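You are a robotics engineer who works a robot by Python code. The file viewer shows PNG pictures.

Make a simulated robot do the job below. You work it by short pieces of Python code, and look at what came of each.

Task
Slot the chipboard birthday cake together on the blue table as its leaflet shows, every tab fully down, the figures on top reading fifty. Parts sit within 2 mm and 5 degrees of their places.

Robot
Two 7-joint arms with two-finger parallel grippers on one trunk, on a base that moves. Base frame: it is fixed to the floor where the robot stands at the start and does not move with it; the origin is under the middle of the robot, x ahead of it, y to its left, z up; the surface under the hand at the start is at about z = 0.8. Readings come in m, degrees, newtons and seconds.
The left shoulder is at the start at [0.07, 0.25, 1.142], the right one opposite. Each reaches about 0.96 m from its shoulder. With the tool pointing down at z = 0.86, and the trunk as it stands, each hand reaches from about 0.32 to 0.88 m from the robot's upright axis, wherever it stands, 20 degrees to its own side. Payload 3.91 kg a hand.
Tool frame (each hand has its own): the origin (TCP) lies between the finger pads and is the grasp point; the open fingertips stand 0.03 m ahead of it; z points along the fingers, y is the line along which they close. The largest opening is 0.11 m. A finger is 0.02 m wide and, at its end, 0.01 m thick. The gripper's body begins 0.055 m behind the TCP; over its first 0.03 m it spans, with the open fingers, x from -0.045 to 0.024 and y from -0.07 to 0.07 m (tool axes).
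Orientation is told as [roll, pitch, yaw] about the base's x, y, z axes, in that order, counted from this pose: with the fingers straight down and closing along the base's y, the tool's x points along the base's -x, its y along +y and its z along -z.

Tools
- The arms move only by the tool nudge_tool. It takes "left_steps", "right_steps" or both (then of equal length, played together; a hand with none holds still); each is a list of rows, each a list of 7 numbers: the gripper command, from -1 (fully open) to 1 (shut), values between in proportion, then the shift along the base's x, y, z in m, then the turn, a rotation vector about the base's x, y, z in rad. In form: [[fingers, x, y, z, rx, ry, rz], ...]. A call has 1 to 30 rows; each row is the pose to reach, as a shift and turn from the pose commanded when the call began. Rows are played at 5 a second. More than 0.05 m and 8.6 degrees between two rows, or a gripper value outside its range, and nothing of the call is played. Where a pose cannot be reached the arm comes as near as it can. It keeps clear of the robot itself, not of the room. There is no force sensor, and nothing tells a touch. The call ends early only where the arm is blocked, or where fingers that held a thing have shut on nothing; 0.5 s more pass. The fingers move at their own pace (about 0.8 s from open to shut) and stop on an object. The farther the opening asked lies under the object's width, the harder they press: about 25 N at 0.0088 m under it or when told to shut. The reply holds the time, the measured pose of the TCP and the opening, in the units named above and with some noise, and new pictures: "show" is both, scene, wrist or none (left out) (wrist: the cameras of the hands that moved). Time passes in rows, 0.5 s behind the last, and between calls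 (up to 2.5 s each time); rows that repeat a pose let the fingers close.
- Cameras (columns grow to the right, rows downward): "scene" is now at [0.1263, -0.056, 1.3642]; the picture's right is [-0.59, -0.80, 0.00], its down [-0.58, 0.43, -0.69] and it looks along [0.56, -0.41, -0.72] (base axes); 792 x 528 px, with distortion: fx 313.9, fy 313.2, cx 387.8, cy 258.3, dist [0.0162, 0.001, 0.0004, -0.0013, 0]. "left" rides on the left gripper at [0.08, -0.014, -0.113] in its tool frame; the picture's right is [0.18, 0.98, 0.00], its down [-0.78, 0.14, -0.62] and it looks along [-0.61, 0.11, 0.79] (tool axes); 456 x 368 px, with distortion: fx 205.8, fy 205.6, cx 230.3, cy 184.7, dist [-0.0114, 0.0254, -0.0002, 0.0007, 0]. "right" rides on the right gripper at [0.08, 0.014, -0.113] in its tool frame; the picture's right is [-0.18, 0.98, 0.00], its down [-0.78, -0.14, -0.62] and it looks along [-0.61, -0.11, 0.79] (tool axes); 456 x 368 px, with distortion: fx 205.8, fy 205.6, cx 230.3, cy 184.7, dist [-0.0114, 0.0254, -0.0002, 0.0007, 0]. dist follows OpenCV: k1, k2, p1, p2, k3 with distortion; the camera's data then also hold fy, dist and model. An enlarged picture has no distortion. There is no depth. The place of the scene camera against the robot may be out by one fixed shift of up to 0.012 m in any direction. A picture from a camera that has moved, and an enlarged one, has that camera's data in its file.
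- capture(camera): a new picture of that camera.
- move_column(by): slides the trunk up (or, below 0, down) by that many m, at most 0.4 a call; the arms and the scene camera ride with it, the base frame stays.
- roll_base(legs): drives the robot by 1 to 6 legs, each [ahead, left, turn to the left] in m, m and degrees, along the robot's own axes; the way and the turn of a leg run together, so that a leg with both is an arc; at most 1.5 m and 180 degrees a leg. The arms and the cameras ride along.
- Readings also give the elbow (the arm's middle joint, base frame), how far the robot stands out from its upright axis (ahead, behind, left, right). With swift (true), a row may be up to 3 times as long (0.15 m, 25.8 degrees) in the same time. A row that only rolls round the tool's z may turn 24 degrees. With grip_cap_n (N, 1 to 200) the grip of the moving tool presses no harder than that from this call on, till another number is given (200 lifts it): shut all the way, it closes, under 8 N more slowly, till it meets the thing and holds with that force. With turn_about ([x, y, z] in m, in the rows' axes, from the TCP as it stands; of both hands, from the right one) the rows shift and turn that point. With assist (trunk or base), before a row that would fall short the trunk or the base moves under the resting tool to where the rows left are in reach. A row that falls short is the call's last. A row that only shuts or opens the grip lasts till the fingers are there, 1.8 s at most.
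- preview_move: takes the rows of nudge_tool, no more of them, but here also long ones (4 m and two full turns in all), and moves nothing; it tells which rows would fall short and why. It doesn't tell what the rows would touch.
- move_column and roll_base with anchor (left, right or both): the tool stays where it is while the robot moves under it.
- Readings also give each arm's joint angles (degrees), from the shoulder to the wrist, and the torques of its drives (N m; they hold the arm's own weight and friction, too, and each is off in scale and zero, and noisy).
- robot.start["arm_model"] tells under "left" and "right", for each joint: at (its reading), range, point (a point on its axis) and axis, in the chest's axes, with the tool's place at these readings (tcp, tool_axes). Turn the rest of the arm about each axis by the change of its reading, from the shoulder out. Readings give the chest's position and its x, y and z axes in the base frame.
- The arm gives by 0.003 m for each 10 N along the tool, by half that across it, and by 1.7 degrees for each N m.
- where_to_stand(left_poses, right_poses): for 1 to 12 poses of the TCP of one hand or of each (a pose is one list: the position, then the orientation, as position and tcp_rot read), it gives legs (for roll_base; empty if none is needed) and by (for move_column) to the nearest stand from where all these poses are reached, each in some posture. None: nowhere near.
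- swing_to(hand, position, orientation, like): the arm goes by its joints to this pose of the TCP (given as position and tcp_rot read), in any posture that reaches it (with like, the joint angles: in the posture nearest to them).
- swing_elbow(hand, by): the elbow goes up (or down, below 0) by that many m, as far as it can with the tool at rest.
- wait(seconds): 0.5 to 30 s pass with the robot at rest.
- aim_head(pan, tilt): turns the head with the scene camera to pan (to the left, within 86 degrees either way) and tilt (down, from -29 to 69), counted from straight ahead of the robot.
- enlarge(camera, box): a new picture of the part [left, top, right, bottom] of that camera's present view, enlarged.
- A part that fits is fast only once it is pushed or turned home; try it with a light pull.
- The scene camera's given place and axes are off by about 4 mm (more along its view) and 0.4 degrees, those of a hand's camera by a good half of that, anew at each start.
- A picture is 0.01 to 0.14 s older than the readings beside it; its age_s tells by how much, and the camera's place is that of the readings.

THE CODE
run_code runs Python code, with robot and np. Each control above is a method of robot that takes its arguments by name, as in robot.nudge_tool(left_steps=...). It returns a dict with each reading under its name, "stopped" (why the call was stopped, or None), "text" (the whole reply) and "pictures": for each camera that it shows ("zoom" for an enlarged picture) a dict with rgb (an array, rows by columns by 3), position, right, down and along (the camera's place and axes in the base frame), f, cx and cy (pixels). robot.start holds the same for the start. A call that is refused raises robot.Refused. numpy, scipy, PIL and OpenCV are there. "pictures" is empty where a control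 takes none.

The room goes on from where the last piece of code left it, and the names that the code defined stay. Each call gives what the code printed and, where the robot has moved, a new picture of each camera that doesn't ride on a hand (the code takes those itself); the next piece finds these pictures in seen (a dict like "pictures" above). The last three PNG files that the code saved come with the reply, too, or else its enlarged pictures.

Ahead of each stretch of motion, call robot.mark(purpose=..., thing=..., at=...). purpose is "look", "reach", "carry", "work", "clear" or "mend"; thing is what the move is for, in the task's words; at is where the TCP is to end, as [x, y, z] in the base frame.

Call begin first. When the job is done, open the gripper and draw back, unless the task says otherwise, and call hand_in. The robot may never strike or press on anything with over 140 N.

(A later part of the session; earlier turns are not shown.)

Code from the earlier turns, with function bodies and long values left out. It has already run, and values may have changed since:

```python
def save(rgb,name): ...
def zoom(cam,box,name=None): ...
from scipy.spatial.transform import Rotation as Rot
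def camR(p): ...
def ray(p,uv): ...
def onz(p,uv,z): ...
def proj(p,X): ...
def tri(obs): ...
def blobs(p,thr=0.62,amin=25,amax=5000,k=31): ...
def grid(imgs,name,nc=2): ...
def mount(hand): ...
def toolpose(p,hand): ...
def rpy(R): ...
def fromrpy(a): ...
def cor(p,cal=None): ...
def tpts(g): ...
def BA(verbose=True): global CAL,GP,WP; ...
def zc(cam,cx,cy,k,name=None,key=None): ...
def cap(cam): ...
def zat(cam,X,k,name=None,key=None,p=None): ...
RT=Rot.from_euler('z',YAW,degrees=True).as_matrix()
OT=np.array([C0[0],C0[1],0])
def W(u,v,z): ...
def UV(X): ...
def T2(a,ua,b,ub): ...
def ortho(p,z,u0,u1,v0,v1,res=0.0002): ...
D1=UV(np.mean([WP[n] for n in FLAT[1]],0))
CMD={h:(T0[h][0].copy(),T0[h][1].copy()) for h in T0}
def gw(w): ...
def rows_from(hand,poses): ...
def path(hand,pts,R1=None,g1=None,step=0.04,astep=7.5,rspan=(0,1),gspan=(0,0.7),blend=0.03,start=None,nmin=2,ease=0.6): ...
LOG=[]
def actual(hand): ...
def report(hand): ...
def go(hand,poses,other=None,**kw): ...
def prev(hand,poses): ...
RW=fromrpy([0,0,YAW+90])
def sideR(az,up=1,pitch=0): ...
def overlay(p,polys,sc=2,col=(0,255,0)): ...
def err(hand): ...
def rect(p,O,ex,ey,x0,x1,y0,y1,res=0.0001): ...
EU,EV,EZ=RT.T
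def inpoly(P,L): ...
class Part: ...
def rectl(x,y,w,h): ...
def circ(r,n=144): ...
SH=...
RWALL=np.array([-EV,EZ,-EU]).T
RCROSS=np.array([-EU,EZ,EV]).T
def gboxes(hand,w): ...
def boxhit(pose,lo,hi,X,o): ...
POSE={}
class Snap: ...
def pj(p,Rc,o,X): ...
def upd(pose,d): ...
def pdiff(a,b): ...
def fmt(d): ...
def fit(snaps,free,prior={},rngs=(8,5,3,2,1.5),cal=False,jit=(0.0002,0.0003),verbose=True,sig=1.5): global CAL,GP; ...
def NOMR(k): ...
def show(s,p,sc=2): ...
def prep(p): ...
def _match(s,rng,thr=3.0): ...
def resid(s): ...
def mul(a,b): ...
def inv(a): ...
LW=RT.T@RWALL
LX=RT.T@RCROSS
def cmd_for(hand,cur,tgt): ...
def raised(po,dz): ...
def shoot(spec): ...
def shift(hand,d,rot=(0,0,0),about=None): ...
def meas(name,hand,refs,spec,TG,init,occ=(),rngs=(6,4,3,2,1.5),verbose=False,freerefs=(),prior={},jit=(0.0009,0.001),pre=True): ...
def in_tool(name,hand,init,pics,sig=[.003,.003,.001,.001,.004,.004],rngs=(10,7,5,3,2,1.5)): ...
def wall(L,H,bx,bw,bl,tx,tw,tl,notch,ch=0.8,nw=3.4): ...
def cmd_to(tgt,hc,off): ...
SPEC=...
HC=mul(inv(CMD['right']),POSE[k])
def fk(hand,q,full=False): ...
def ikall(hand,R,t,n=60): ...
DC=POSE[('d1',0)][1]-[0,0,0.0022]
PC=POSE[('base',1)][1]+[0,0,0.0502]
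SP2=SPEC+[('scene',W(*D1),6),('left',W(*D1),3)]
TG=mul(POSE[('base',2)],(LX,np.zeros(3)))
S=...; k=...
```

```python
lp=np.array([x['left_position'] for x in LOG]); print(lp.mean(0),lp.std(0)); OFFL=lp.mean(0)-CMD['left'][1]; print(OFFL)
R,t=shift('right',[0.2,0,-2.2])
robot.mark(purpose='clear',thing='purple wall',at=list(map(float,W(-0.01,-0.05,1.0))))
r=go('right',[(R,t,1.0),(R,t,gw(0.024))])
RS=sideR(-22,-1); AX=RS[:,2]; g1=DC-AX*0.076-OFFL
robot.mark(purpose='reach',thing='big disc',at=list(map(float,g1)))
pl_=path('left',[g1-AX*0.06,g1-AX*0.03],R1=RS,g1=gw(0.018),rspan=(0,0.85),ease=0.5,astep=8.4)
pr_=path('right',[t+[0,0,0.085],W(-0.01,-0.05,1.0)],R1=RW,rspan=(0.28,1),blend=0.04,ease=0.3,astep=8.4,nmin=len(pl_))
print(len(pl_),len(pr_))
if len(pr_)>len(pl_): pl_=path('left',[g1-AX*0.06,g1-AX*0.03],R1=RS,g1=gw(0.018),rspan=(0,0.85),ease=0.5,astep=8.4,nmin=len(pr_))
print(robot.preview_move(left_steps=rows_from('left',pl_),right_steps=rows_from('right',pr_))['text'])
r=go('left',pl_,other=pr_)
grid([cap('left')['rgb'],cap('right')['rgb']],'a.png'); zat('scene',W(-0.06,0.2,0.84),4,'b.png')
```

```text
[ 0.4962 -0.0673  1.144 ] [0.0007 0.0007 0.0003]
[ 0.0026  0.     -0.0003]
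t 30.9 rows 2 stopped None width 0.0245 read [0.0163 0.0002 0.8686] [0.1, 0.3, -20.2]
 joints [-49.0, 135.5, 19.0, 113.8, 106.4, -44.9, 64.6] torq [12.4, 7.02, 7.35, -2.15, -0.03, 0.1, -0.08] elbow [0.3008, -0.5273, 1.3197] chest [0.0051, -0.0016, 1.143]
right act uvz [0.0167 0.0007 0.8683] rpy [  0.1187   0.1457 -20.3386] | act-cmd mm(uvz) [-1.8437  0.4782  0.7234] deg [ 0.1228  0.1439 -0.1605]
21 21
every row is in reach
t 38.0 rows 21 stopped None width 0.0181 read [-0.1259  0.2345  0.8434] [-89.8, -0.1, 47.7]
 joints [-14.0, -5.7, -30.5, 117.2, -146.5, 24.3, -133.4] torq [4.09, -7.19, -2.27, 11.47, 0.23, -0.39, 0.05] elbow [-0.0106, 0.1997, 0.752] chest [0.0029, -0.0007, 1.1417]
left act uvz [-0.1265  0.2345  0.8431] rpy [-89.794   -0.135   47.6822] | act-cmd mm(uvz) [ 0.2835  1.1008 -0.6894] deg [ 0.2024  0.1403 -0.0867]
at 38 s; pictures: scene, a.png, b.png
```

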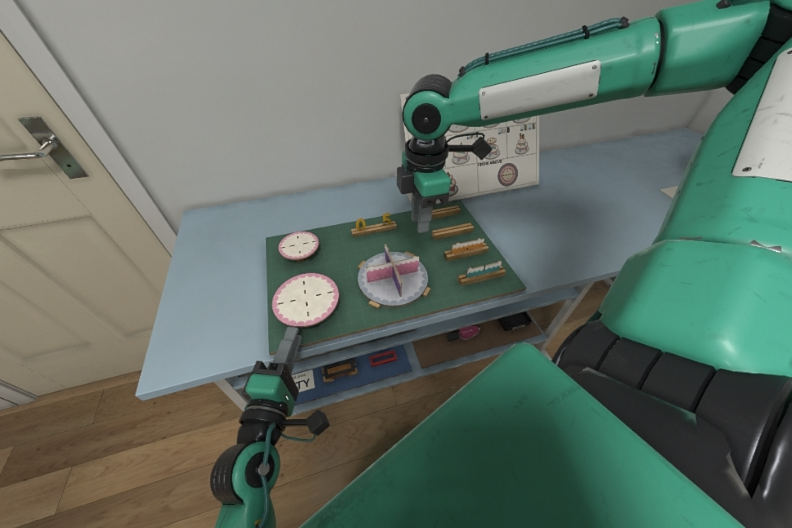

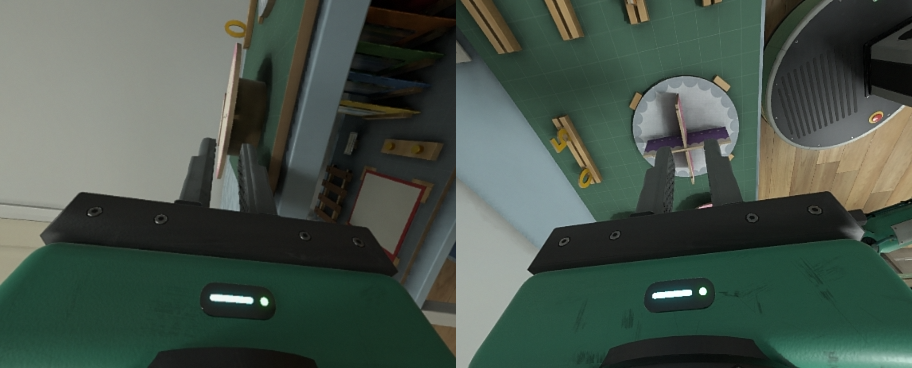

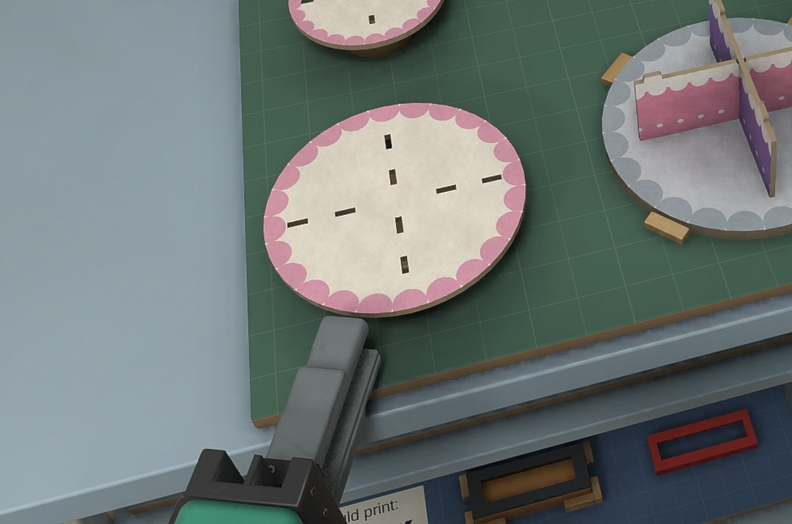

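```python
POSE[('purple',3)]=mul(POSE[('base',2)],(LX,np.zeros(3)))
Sc=Snap(shoot([('scene',W(0,0,0.84),6),('scene',W(*D1),6),('right',W(0,0,0.83),3),('right',W(0,-0.02,0.85),6)]),[('base',2),('pink',3),('purple',3),('d1',0)])
fit([Sc],[],rngs=(10,6,4),jit=(0.0009,0.001),sig=1.0,verbose=False)
fit([Sc],[('base',2),('pink',3),('purple',3)],prior={('base',2):(POSE[('base',0)],[1,1,1e-4,2e-4,2e-4,1])},rngs=(4,3,2,1.5),jit=(0.0009,0.001),sig=1.0)
print('pink rel',fmt(pdiff(POSE[('pink',3)],mul(POSE[('base',2)],(LW,np.zeros(3))))))
print('purple rel',fmt(pdiff(POSE[('purple',3)],mul(POSE[('base',2)],(LX,np.zeros(3))))))
D1H=[rectl(0,y,3.4,10.4) for y in (50,26,-26,-50)]+[rectl(x,0,10.4,3.4) for x in (41,16,-16,-41)]
SH['d1']=Part([circ(67)]+D1H,-4.5,0,caps=(0,1))
a=zc('left',240,110,2.4); b=zc('left',228,150,6)
Sl=Snap([a,b,Sc.pics[1]],[('d1',0)])
ped=[POSE[('d1',0)][1]+[0.04*np.cos(x),0.04*np.sin(x),-0.0345] for x in np.linspace(0,2*np.pi,60)]
grid([overlay(a,[ped]),show(Sl,b)],'a.png'); save(show(Sl,Sc.pics[1],3)[800:1400,500:1800],'b.png')
```

```text
s:base n186 0.12 | s:pink n274 0.18 | s:purple n340 0.23 | s:d1 n66 0.11 | s:base n44 0.15 | s:pink n39 0.23 | s:d1 n357 0.08 | r:base n169 0.21 | r:pink n279 0.37 | r:purple n184 0.22 | r:base n69 0.30 | r:pink n212 0.25 | r:purple n151 0.24
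('base', 2) mm [ -0.75  -0.26 819.68] deg [-0.    0.    0.09]  sd mm [0.15 0.07 0.1 ] deg [0.01 0.01 0.06]
('pink', 3) mm [ -0.84  -0.24 819.73] deg [-0.12  0.03  0.  ]  sd mm [0.16 0.11 0.13] deg [0.08 0.06 0.05]
('purple', 3) mm [ -0.78  -0.2  819.86] deg [-0.13 -0.04  0.1 ]  sd mm [0.16 0.08 0.14] deg [0.07 0.1  0.04]
pink rel mm [-0.08  0.02  0.05] deg [-0.12  0.02 -0.09]
purple rel mm [-0.02  0.06  0.18] deg [-0.13 -0.04  0.01]
at 38 s; pictures: a.png, b.png
```

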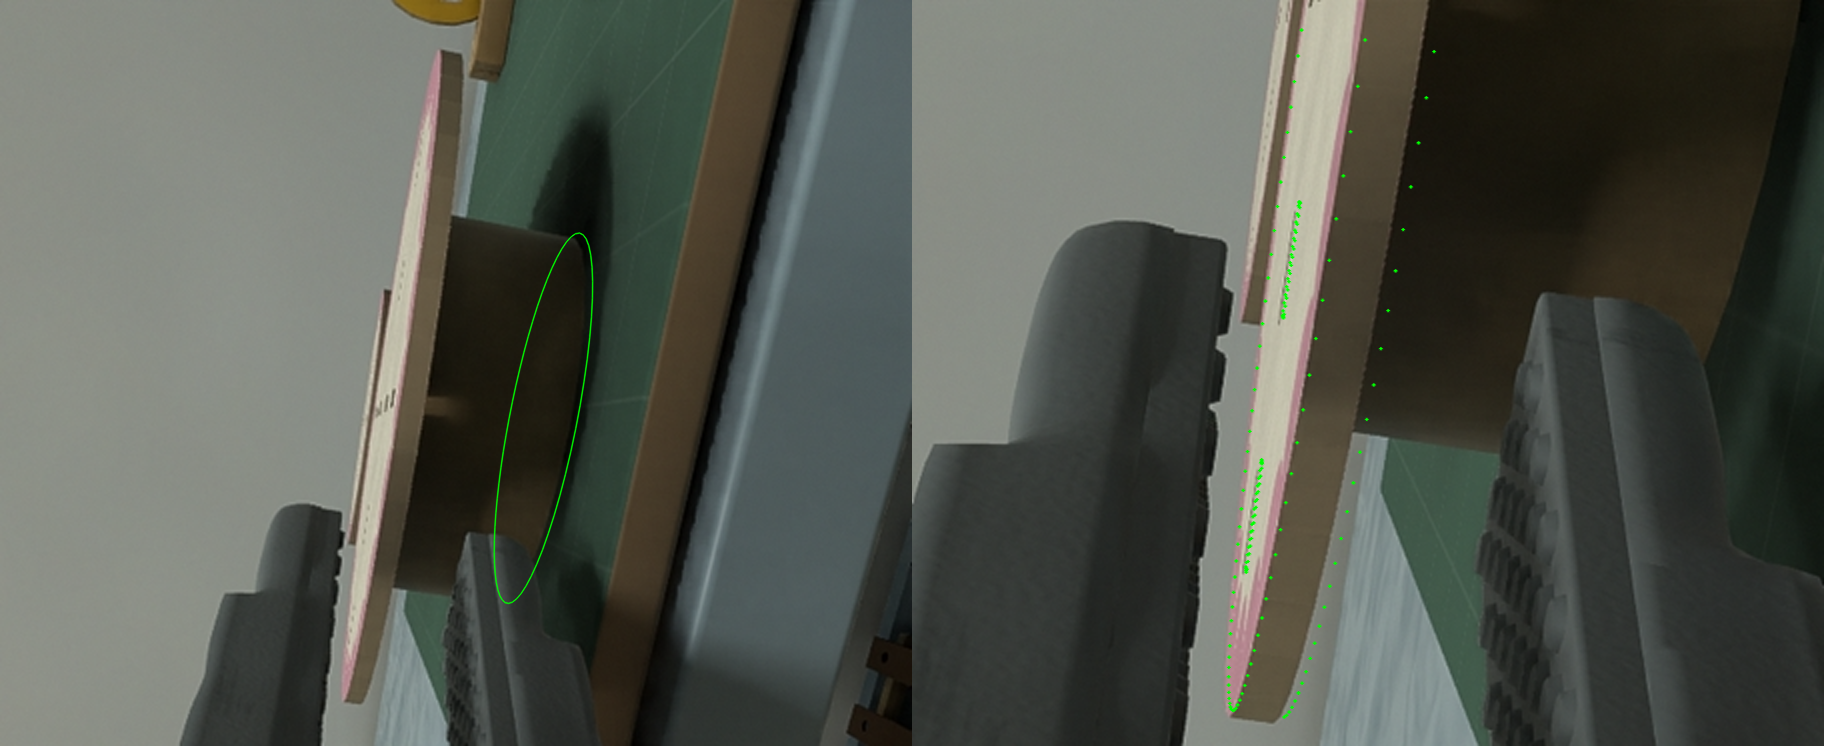

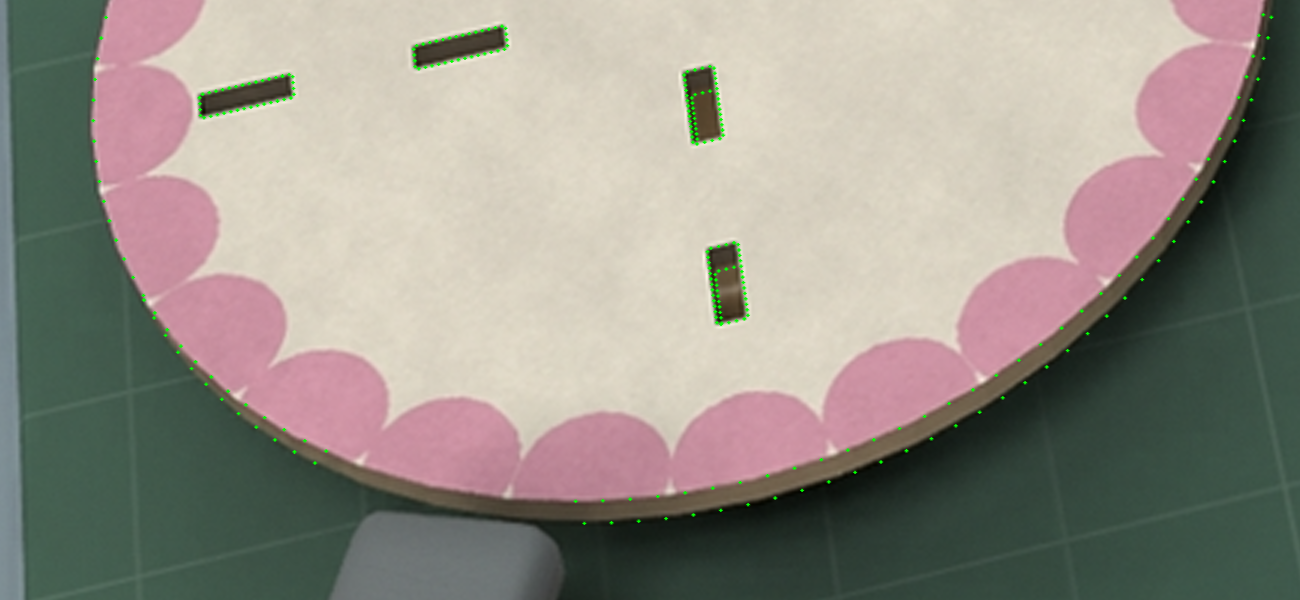

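```python
SH['d1']=Part([circ(67)]+D1H,-4.0,0,caps=(0,1))
fit([Sl],[],rngs=(6,4,2,1.5),jit=(0.0009,0.001),sig=1.0)
def true_tool(S,hand):
    p=[q for q in S.pics if q['cam']==hand][0]; Rc,o=S.cam(p); q=cor(p)
    return mul((Rc,o),mul(inv((camR(q),q['position'])),S.tools[hand]))
TT=true_tool(Sl,'left'); print(fmt(Sl.jit['left']),'true-cmd',fmt(pdiff(TT,CMD['left'])))
DC=POSE[('d1',0)][1]-[0,0,0.002]
print('disc centre in tool',(DC-TT[1])@TT[0]*1000)
Rt,tt=Sl.tools['left']; print(proj(cor(b),[Rt@[0.0095,s*0.0095,0.029]+tt for s in (-1,1)])*2+[912,0])
g1=CMD['left'][1]+(DC-AX*0.0765-TT[1]); print(UV(g1))
PC=POSE[('base',2)][1]+[0,0,0.050]; g2=g1+PC-DC
pp=[(RS,g1,1)]+path('left',[g1+[0,0,0.045],g2+[0,0,0.02],g2+[0,0,0.008]],start=(RS,g1,1))
prev('left',pp+[(RS,g2,1),(RS,g2-AX*0.03,1),(RS,g2-AX*0.05,1)])
```

```text
l:d1 n187 0.35 | l:d1 n106 0.22 | s:d1 n295 0.16
mm [ 0.73 -0.43 -1.23] deg [ 0.02 -0.08  0.04] true-cmd mm [-0.8   0.23 -1.02] deg [ 0.26  0.07 -0.1 ]
disc centre in tool [ -2.0296  -1.184  108.6853]
[[1231.0281  237.2375]
 [1535.0498  286.8147]]
[-0.0963  0.223   0.8447]
left hand would fall short: row 5, 6, 7, 8, 9, 10, 11, 12, 13, 14 (row 5: the arm would meet the robot's body; short by 0.033 m and 0.0 degrees; another posture of the arm reaches the last pose; with assist the robot looks for a place from which the rows are in reach)
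at 38 s; pictures: scene
```

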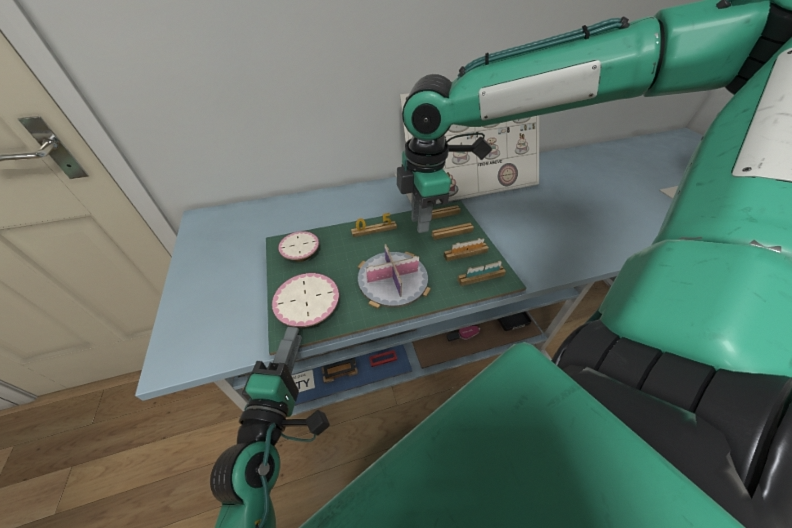

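```python
pp=path('left',[g1],step=0.018); pp+=[(RS,g1,1.0)]
r=go('left',pp)
a=zc('left',240,110,2.4); b=zc('right',380,70,2.4)
grid([overlay(a,[]),overlay(b,[])],'a.png'); zat('scene',W(-0.06,0.2,0.84),4,'b.png')
p=cap('right')
for uv in [(310,0),(380,0),(455,0),(310,100)]: print(UV(onz(cor(p),uv,0.0)))
print(r['stands out'],UV([0,0,0]))
```

```text
t 39.3 rows 3 stopped None width 0.0033 read [-0.0948  0.2248  0.844 ] [-89.9, -0.1, 47.8]
 joints [-10.3, -8.6, -30.3, 112.9, -147.4, 24.6, -133.1] torq [6.39, -8.18, -2.0, 10.32, 0.19, -0.26, 0.04] elbow [0.014, 0.1793, 0.7505] chest [0.003, -0.0007, 1.1417]
left act uvz [-0.0956  0.2242  0.8434] rpy [-89.831   -0.1606  47.7492] | act-cmd mm(uvz) [ 0.6434  1.1636 -1.2641] deg [ 0.2122  0.0965 -0.0197]
[-0.3571 -0.1381  0.    ]
[-0.6272 -0.0789  0.    ]
[-0.9016 -0.0089  0.    ]
[-0.3804  0.2549  0.    ]
[0.526, 0.29, 0.315, 0.693] [-0.5836  0.1564  0.    ]
at 39 s; pictures: scene, a.png, b.png
```

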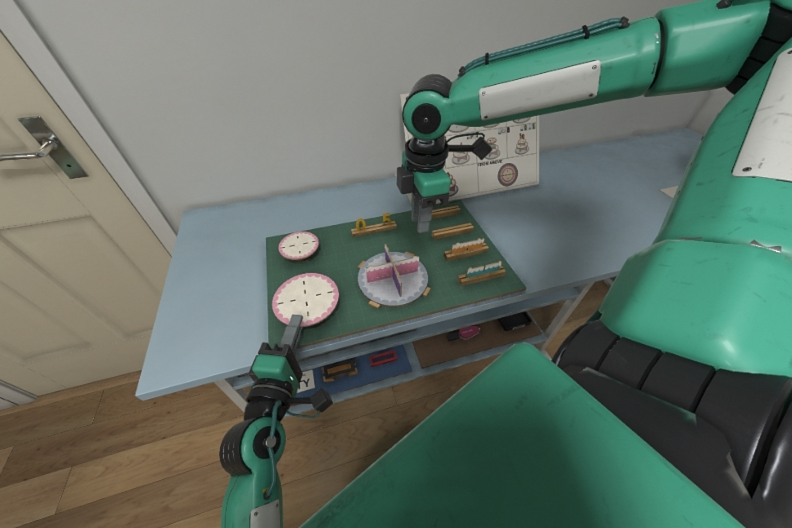

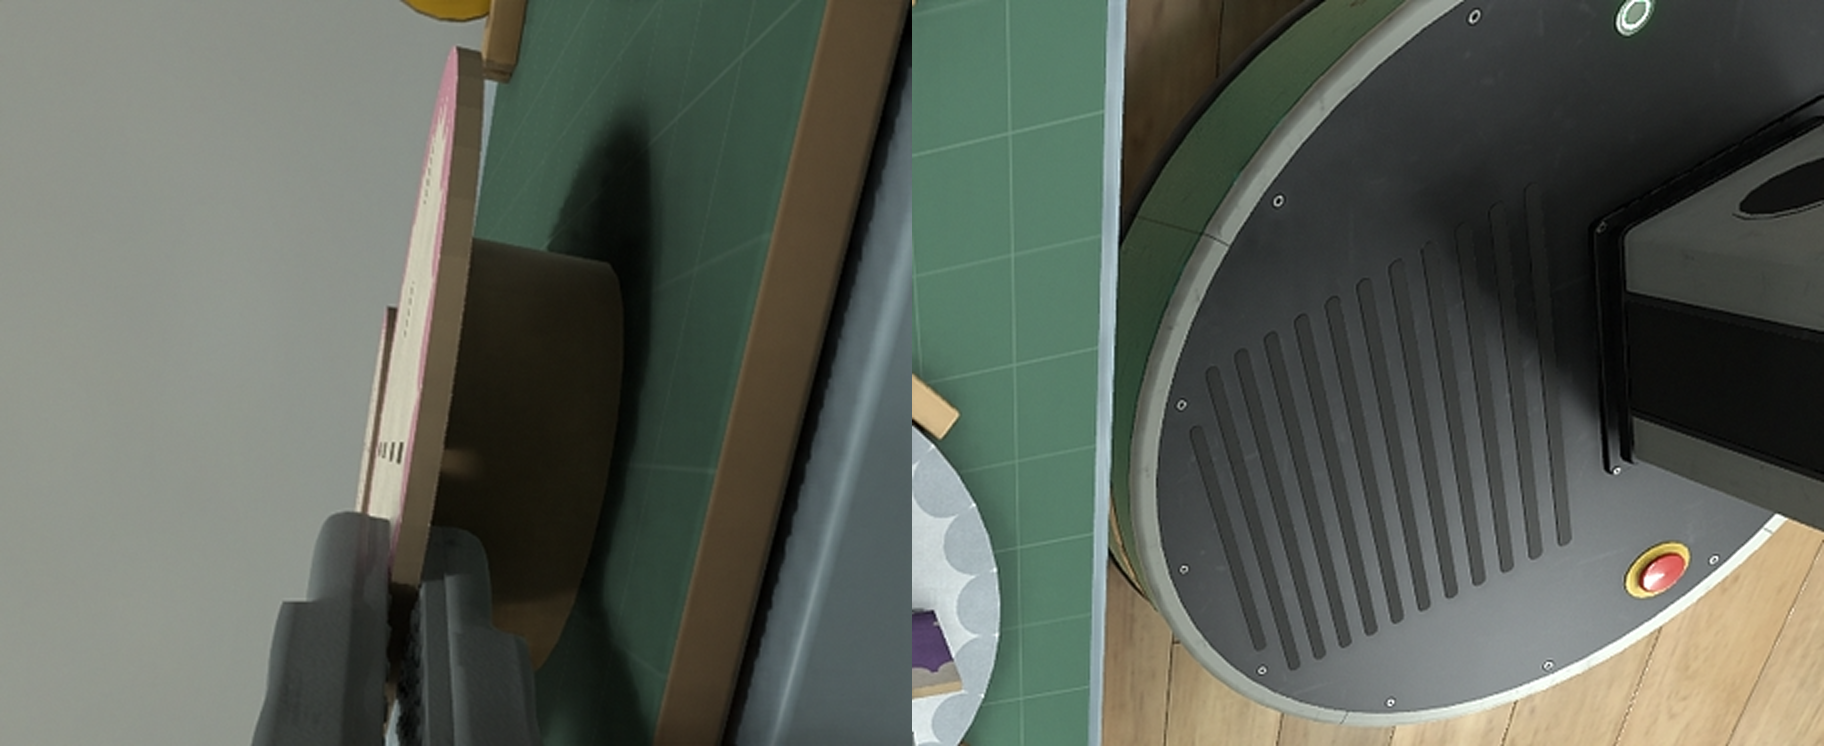

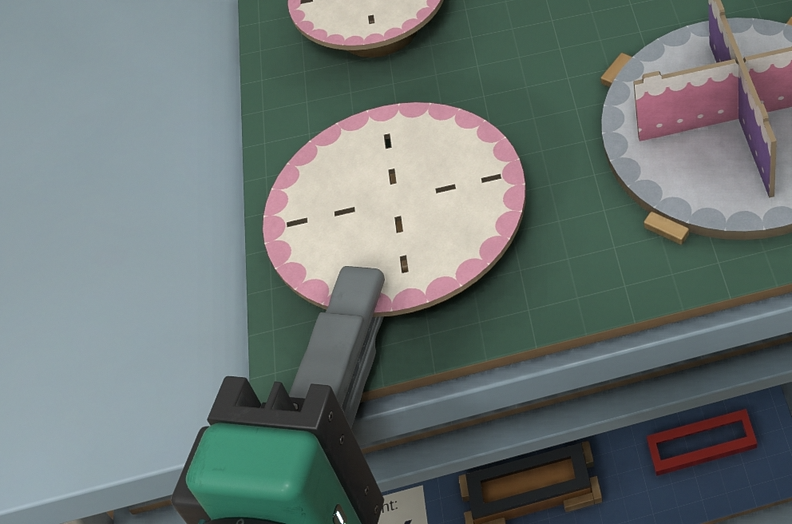

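```python
g3=g1+RT@[0.022,0,0.047]
prev('left',[(RS,g3,1)]+[(RS,g3+RT@[0.003,-0.01*i,-0.02],1) for i in range(1,12)])
prev('left',[(RS,g3,1),(RS,g3+RT@[0.003,0,-0.021],1)]+[(RS,g3+RT@[0.003,0,-0.021]-AX*0.01*i,1) for i in range(1,12)])
```

```text
left hand would fall short: row 4, 5, 6, 7, 8, 9, 10, 11, 12 (row 4: the arm would meet the robot's body; short by 0.009 m and 0.0 degrees; another posture of the arm reaches the last pose; with assist the robot looks for a place from which the rows are in reach)
every row is in reach
at 39 s; pictures: scene
```

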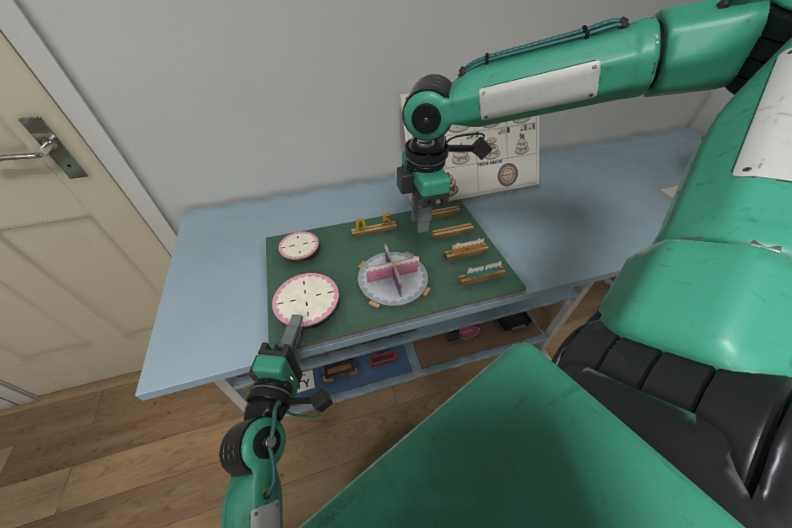

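```python
robot.mark(purpose='carry',thing='big disc',at=list(map(float,g2)))
g3=g1+RT@[0.025,0.008,0.043]
r=go('left',path('left',[g1+[0,0,0.02],g3],step=0.018,blend=0.015))
b0=r['robot x, y, heading']; print(b0)
d=-0.203*EV
r=robot.roll_base(legs=[[float(d[0]),float(d[1]),0.0]],anchor='right'); LOG.append(r)
print(r['text']); print(d)
grid([cap('left')['rgb'],cap('right')['rgb']],'a.png'); zat('scene',W(0,0,0.85),5,'b.png')
```

```text
t 40.8 rows 5 stopped None width 0.0033 read [-0.0696  0.2316  0.8881] [-89.7, -0.1, 47.8]
 joints [-4.2, -9.3, -30.8, 114.7, -156.6, 30.2, -121.0] torq [8.62, -9.06, -1.02, 10.58, 0.35, -0.55, 0.12] elbow [0.0566, 0.1722, 0.7491] chest [0.0032, -0.0009, 1.1419]
left act uvz [-0.0711  0.2321  0.8874] rpy [-89.7387  -0.1501  47.7435] | act-cmd mm(uvz) [ 0.2123  1.0467 -0.2607] deg [ 0.2371  0.186  -0.0253]
[0.0004, -0.0004, 0.1]
t: 45.9
left_position: [0.438, -0.2949, 0.8874]
left_tcp_rot: [-89.7, -0.1, 47.9]
left_gripper_width: 0.0033
left_joint angles: [-2.3, -6.2, -33.2, 114.6, -160.9, 28.6, -113.6]
left_joint torques: [9.71, -8.54, -1.14, 11.29, 0.2, -0.7, 0.07]
left_elbow: [0.0002, 0.0054, 0.746]
right_position: [0.467, -0.391, 1.0005]
right_tcp_rot: [0.2, -0.3, 69.5]
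right_gripper_width: 0.0245
right_joint angles: [-47.2, 146.5, 41.8, 111.4, 118.5, -60.8, -14.2]
right_joint torques: [13.2, 2.61, 8.22, -3.92, 0.03, 0.06, -0.06]
right_elbow: [0.2622, -0.6492, 1.365]
trunk travel left (down, up): [-0.578, 0.362]
robot x, y, heading: [-0.0715, -0.1924, -0.0]
stands out: [0.597, 0.29, 0.314, 0.545]
chest position: [-0.0659, -0.192, 1.1436]
chest axes: [[1.0, 0.001, -0.0031], [-0.001, 1.0, 0.0011], [0.0031, -0.0011, 1.0]]
head pan, tilt: [-36.4, 46.1]
[-0.0702 -0.1905 -0.    ]
at 46 s; pictures: scene, a.png, b.png
```

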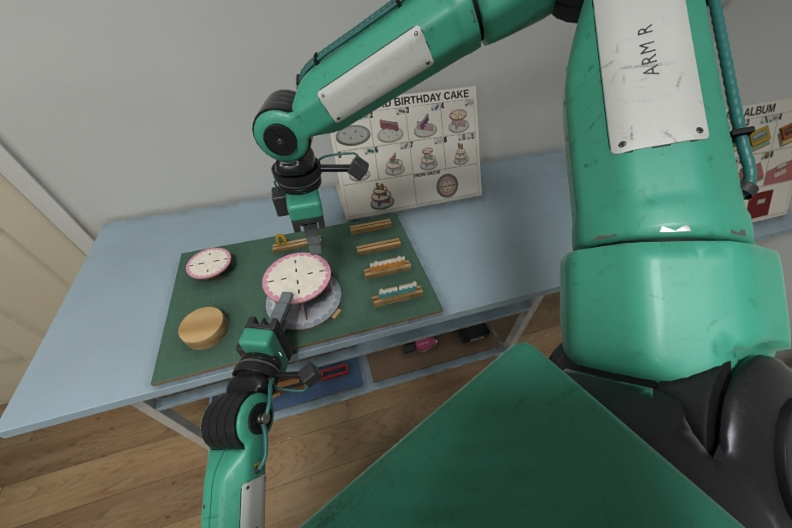

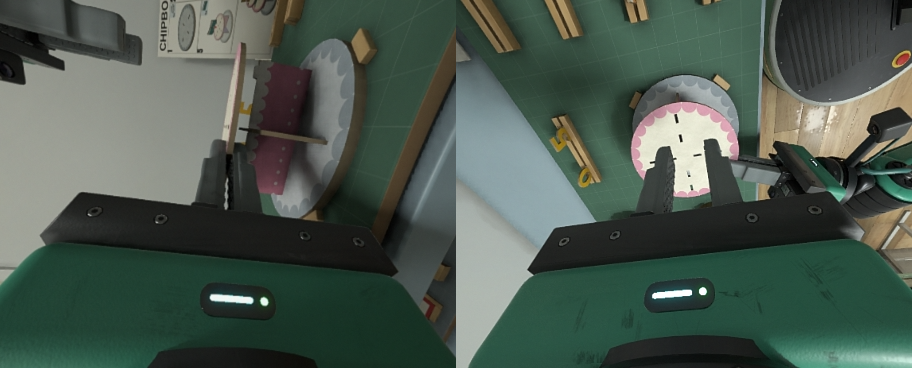

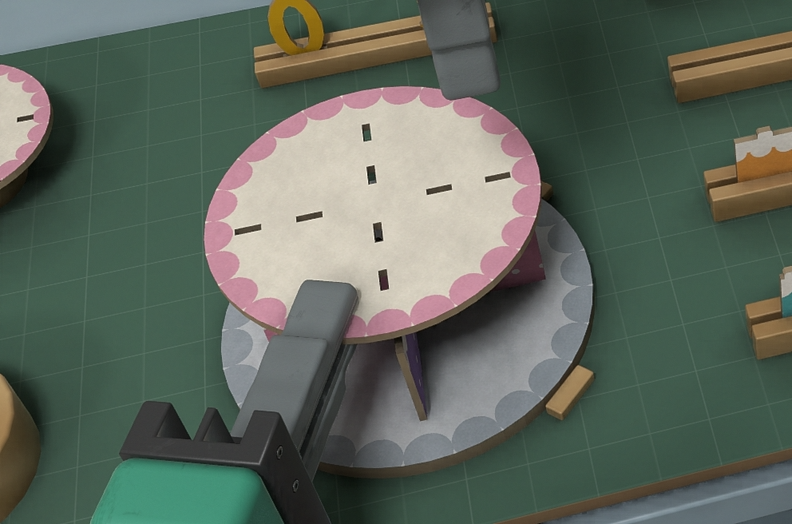

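```python
b1=r['robot x, y, heading']
def bpose(b): return Rot.from_euler('z',b[2],degrees=True).as_matrix(),np.array([b[0],b[1],0])
CMD['left']=mul(mul(bpose(b1),inv(bpose(b0))),CMD['left']); report('left'); report('right')
zc('scene',432,140,6,'c.png')
REF=[('base',2),('pink',3),('purple',3)]
TG=mul(POSE[('base',2)],(np.eye(3),np.array([0,0,0.052])))
Rl,tl=actual('left'); init=(POSE[('d1',0)][0],tl+AX*0.0765+[0,0,0.002])
SPEC=[('scene',W(0,0,0.85),6),('right',W(0,0,0.85),2.6),('right',W(0,-0.05,0.85),6),('left',W(-0.02,0,0.85),1.7),('left',W(-0.045,0,0.87),5),('left',W(0,-0.045,0.865),5),('left',W(0,0.045,0.865),6)]
S,k=meas('d1','left',REF,SPEC,TG,init,verbose=True,rngs=(10,7,5,3,2,1.5),jit=(0.0012,0.0015))
grid([show(S,S.pics[i]) for i in (1,3,4,5)],'a.png'); save(show(S,S.pics[0]),'b.png')
```

```text
left act uvz [-0.0703  0.0304  0.8874] rpy [-89.685   -0.1151  47.828 ] | act-cmd mm(uvz) [ 1.9449  5.2967 -0.2155] deg [0.2249 0.2489 0.1591]
right act uvz [-0.013  -0.0507  1.0001] rpy [ 0.0809 -0.1959 69.4807] | act-cmd mm(uvz) [-2.9812 -0.7079  0.0539] deg [ 0.1961  0.0804 -0.2883]
s:base n105 0.17 | s:pink n12 0.60 | s:purple n100 0.25 | s:d1 n307 0.11 | r:base n74 0.23 | r:pink n41 0.43 | r:d1 n178 0.23 | r:base n22 0.27 | r:pink n65 0.38 | r:d1 n123 0.21 | l:base n88 0.34 | l:pink n84 0.32 | l:purple n125 0.10 | l:d1 n106 0.41 | l:pink n51 0.26 | l:purple n207 0.22 | l:d1 n97 0.27 | l:base n4 0.98 | l:pink n97 0.25 | l:d1 n88 0.35 | l:base n6 0.48 | l:pink n14 1.86 | l:d1 n2 0.27
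('d1', 22) mm [  0.59   0.03 888.69] deg [0.09 0.35 0.08]  sd mm [0.07 0.04 0.05] deg [0.04 0.05 0.05]
pred mm [ 1.42  2.   17.76] deg [ 0.   -0.    0.02] 
OFF  mm [ 1.35  0.28 17.01] deg [ 0.1   0.35 -0.01]
  jit right mm [-0.95  0.76 -0.68] deg [-0.13  0.09  0.  ]
  jit scene mm [-0.25 -0.29  0.05] deg [ 0.03  0.03 -0.03]
  jit left mm [ 0.63 -0.76 -1.66] deg [-0.06 -0.1  -0.04]
at 46 s; pictures: c.png, a.png, b.png
```

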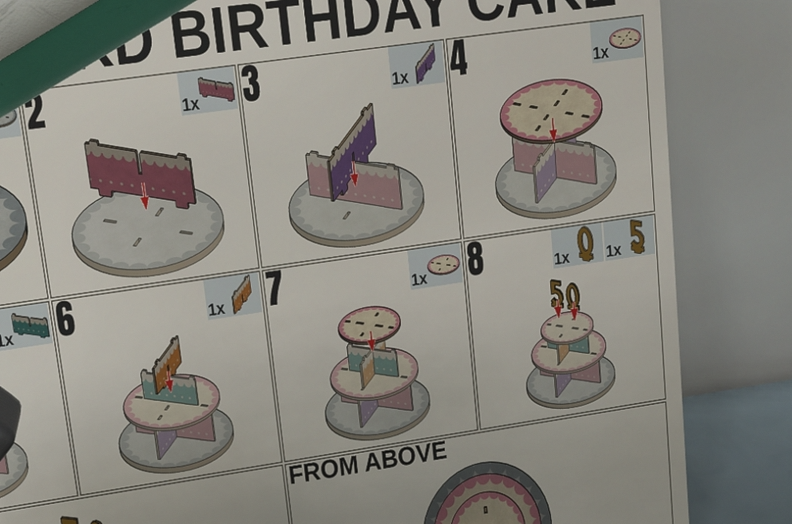

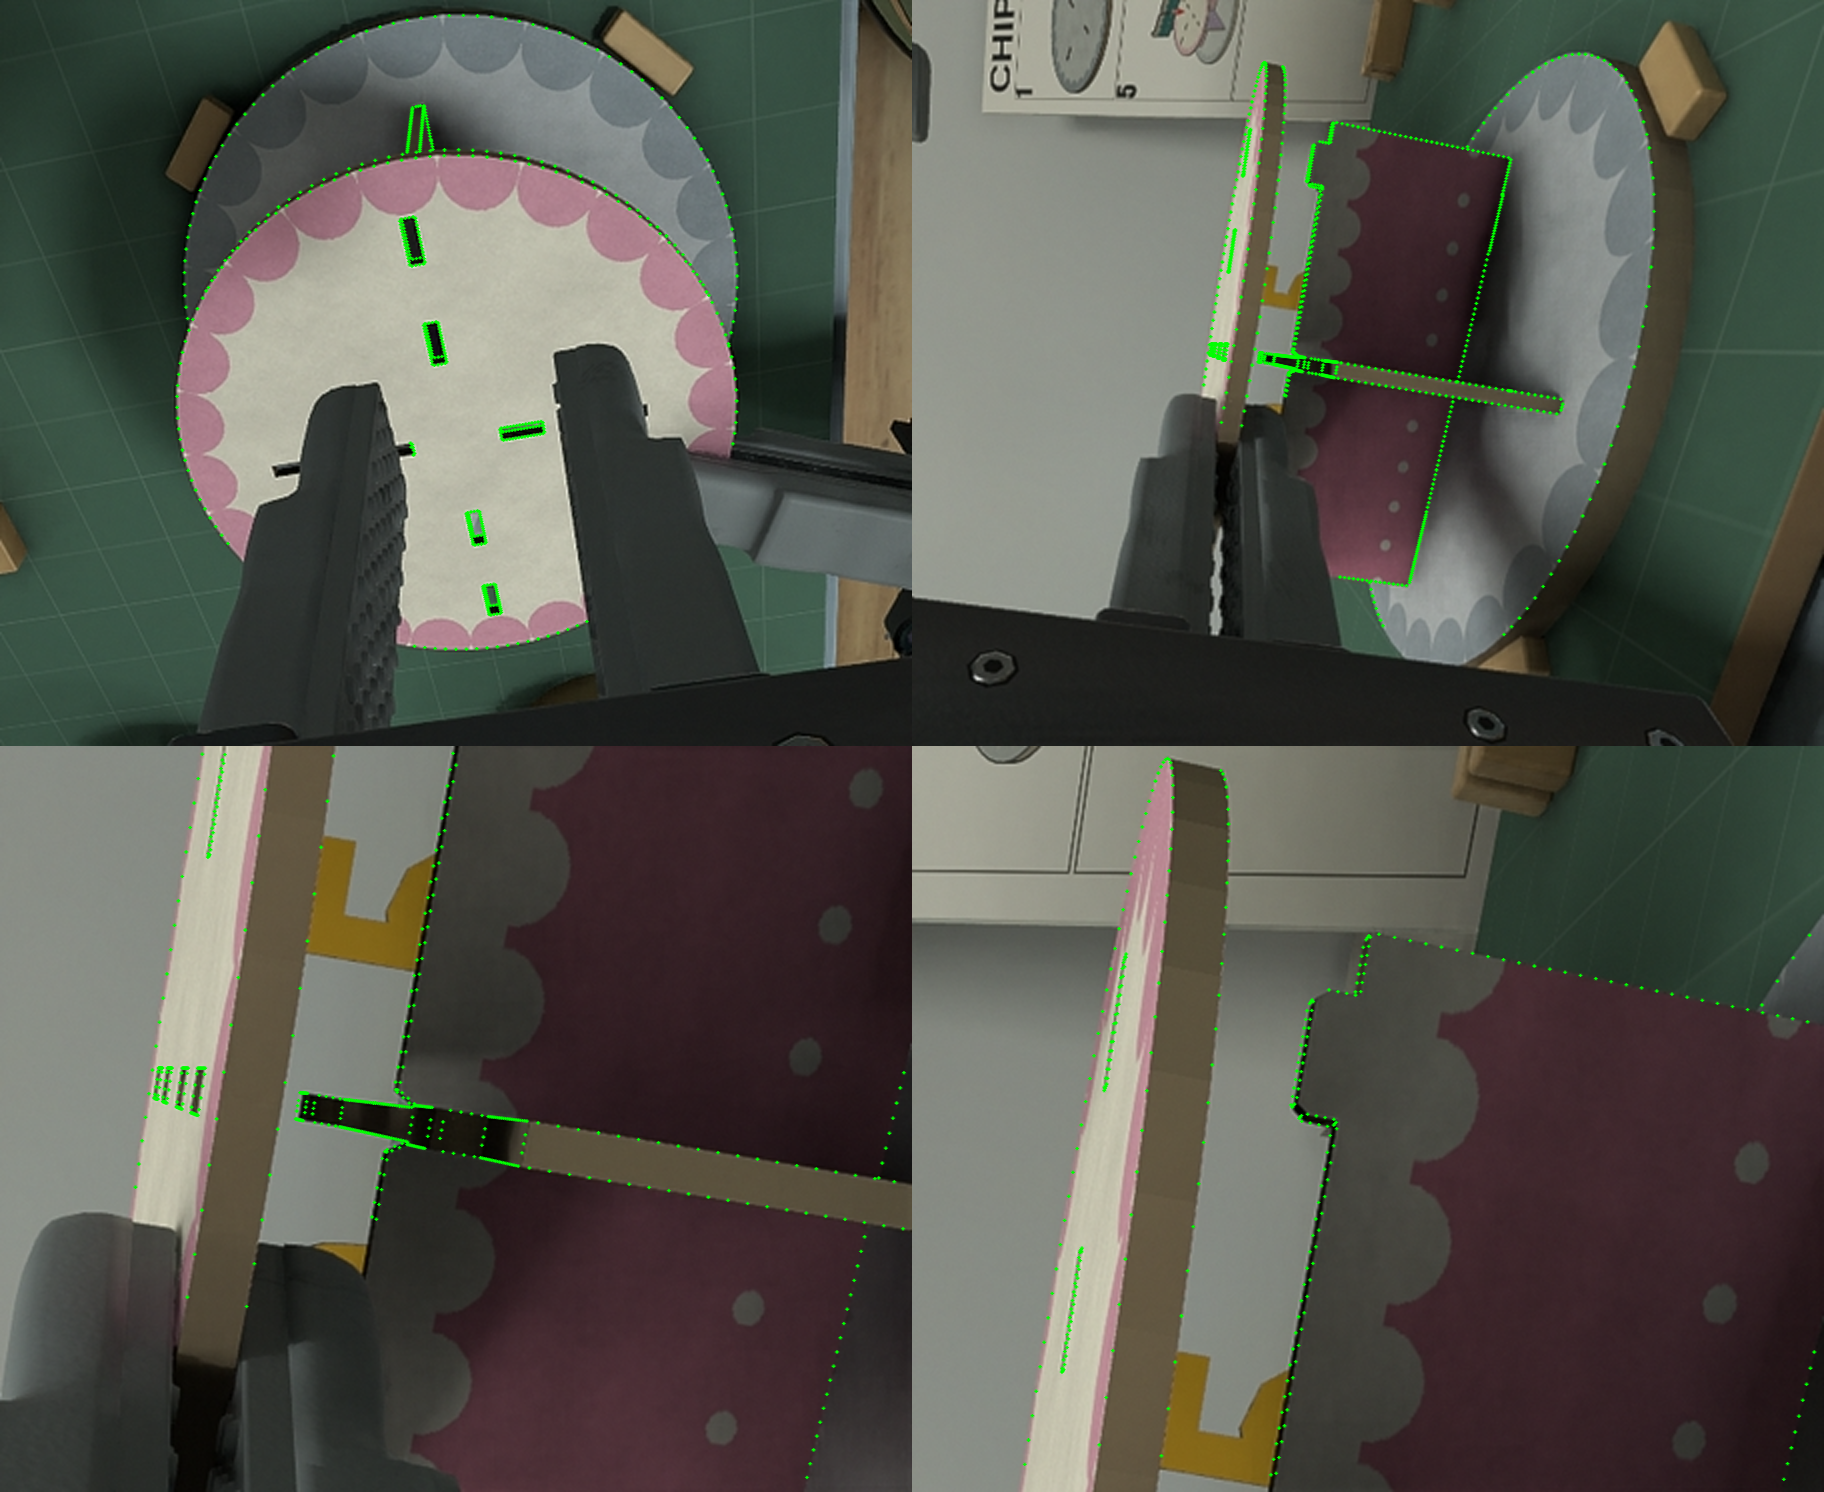

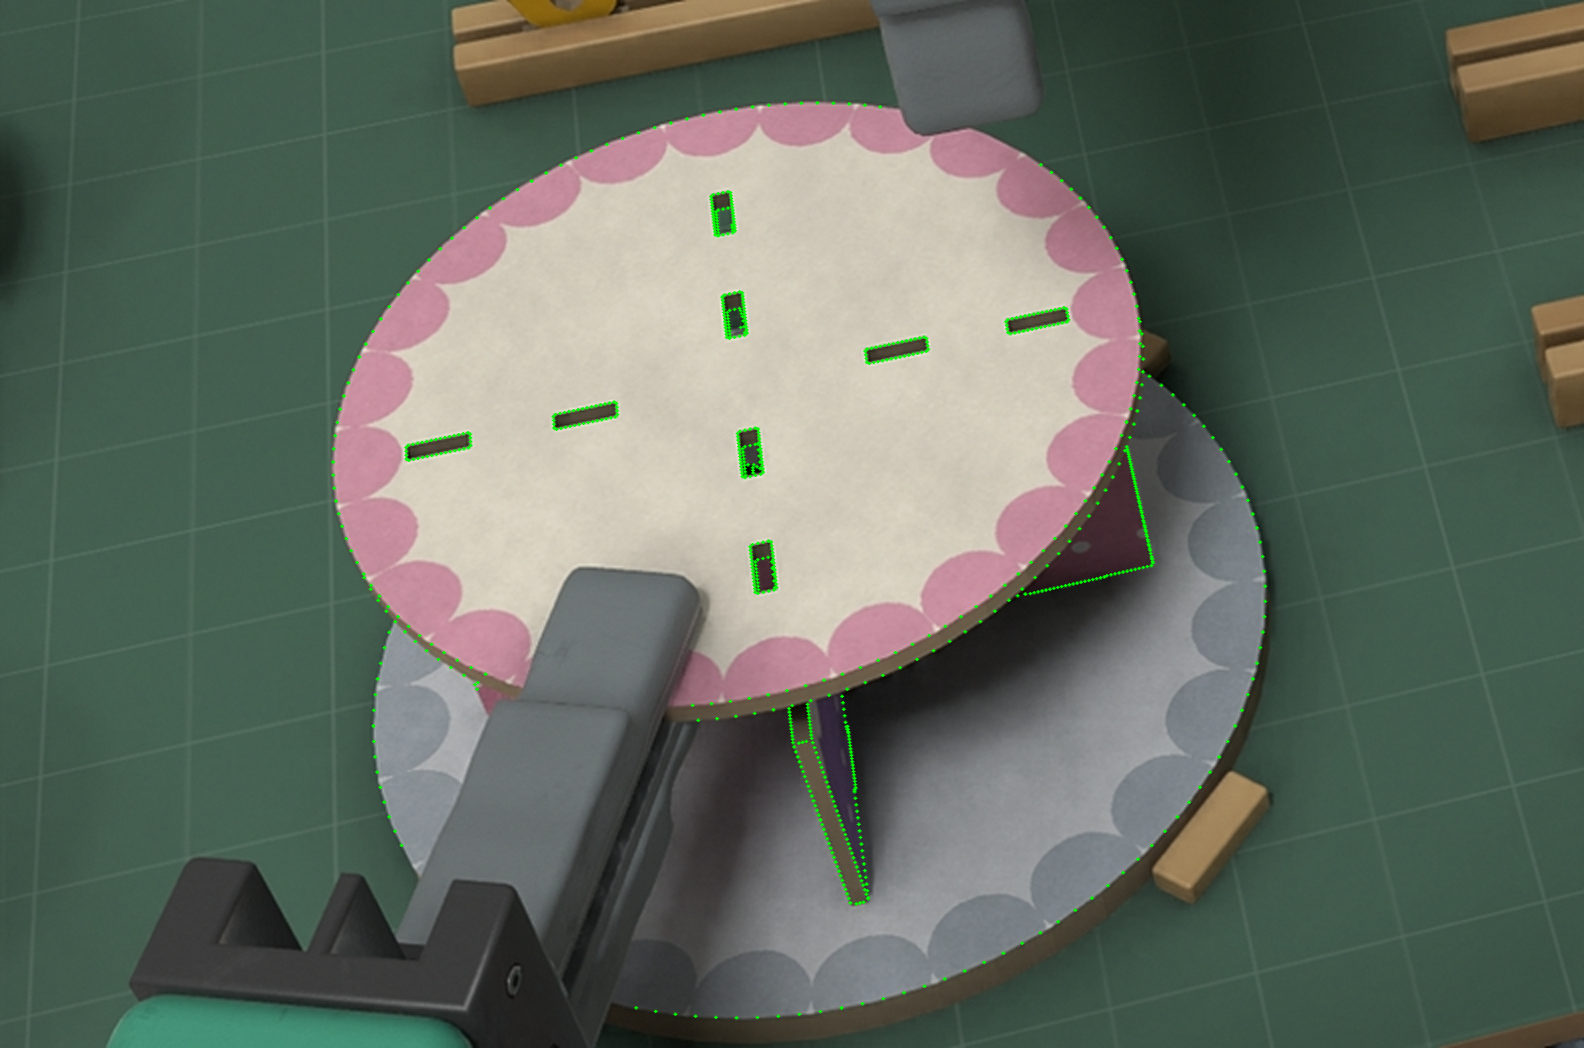

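```python
fit([Sc,S],[('pink',3),('purple',3),k],rngs=(2,1.5),jit=(0.0012,0.0015),sig=1.0)
def disc_target(kw,kx,H):
    a=mul(POSE[kw],(np.eye(3),np.array([0,H+0.004,0]))); b=mul(POSE[kx],(np.eye(3),np.array([0,H+0.004,0])))
    ya=pdiff(a,(RWALL,OT))[5]; yb=pdiff(b,(RCROSS,OT))[5]
    print('tops',UV(a[1])*1000,UV(b[1])*1000,np.degrees([ya,yb]))
    return Rot.from_rotvec([0,0,(ya+yb)/2]).as_matrix()@RT,W(UV(a[1])[0],UV(b[1])[1],(a[1][2]+b[1][2])/2)
TG=disc_target(('pink',3),('purple',3),0.048); print(fmt(pdiff(POSE[k],TG)))
HC=mul(inv(CMD['left']),POSE[k])
R,t=cmd_for('left',POSE[k],raised(TG,0.0058))
r=go('left',path('left',[t],R1=R,nmin=3))
S,k=meas('d1','left',REF,SPEC,TG,mul(CMD['left'],HC),verbose=True,rngs=(10,7,5,3,2,1.5),jit=(0.0012,0.0015))
grid([show(S,S.pics[i]) for i in (2,4)],'a.png')
```

```text
s:base n187 0.15 | s:pink n275 0.19 | s:purple n341 0.19 | s:d1 n58 0.19 | s:base n44 0.16 | s:pink n39 0.26 | s:d1 n295 0.16 | r:base n169 0.20 | r:pink n278 0.38 | r:purple n184 0.23 | r:base n68 0.34 | r:pink n213 0.24 | r:purple n152 0.23 | s:base n104 0.22 | s:pink n13 0.60 | s:purple n100 0.21 | s:d1 n307 0.10 | r:base n74 0.26 | r:pink n41 0.41 | r:d1 n178 0.22 | r:base n22 0.30 | r:pink n65 0.37 | r:d1 n123 0.22 | l:base n87 0.29 | l:pink n85 0.32 | l:purple n120 0.10 | l:d1 n106 0.41 | l:pink n51 0.28 | l:purple n208 0.20 | l:d1 n97 0.27 | l:base n4 0.25 | l:pink n97 0.25 | l:d1 n88 0.34 | l:base n6 0.52 | l:pink n14 1.15 | l:d1 n2 0.28
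('pink', 3) mm [ -0.83  -0.16 819.68] deg [-0.04  0.02  0.05]  sd mm [0.05 0.06 0.06] deg [0.06 0.06 0.04]
('purple', 3) mm [ -0.78  -0.15 819.76] deg [-0.08 -0.11  0.07]  sd mm [0.06 0.04 0.09] deg [0.05 0.08 0.03]
('d1', 22) mm [  0.64   0.04 888.61] deg [0.12 0.35 0.07]  sd mm [0.08 0.05 0.07] deg [0.05 0.05 0.06]
tops [ -0.8128  -0.1205 871.6799] [ -0.8782  -0.07   871.7641] [0.0464 0.0676]
mm [ 1.45  0.12 16.89] deg [0.12 0.35 0.01]
t 47.0 rows 3 stopped None width 0.0033 read [-0.0714  0.0307  0.8756] [-90.1, -0.3, 47.7]
 joints [-4.2, -7.7, -31.6, 113.4, -155.8, 27.3, -120.9] torq [8.4, -9.2, -1.38, 11.45, 0.18, -0.52, 0.14] elbow [-0.0133, -0.0045, 0.7442] chest [-0.0661, -0.1918, 1.1435]
left act uvz [-0.0724  0.0294  0.875 ] rpy [-89.9688  -0.2294  47.7677] | act-cmd mm(uvz) [ 1.2449  4.4277 -1.1133] deg [0.3438 0.2921 0.1095]
s:base n86 0.25 | s:pink n8 0.49 | s:purple n73 0.17 | s:d1 n333 0.09 | r:base n74 0.26 | r:pink n20 0.41 | r:d1 n171 0.24 | r:base n19 0.22 | r:pink n48 0.35 | r:d1 n115 0.21 | l:base n78 0.29 | l:pink n68 0.20 | l:purple n77 0.16 | l:d1 n97 0.33 | l:pink n14 0.96 | l:purple n85 0.32 | l:d1 n94 0.24 | l:base n2 0.29 | l:pink n34 0.23 | l:d1 n84 0.32 | l:pink n3 1.03 | l:d1 n4 0.17
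('d1', 23) mm [ -1.01  -0.27 877.21] deg [ 0.06 -0.01  0.05]  sd mm [0.08 0.04 0.08] deg [0.05 0.05 0.06]
pred mm [-0.   0.   5.8] deg [-0. -0.  0.] 
OFF  mm [-0.2  -0.2   5.49] deg [ 0.06 -0.01 -0.01]
  jit right mm [-0.7   0.89  0.2 ] deg [-0.08  0.1   0.01]
  jit scene mm [-0.18 -0.25  0.26] deg [ 0.01  0.04 -0.01]
  jit left mm [ 0.   -0.26 -0.83] deg [-0.03 -0.13 -0.08]
at 47 s; pictures: scene, a.png
```

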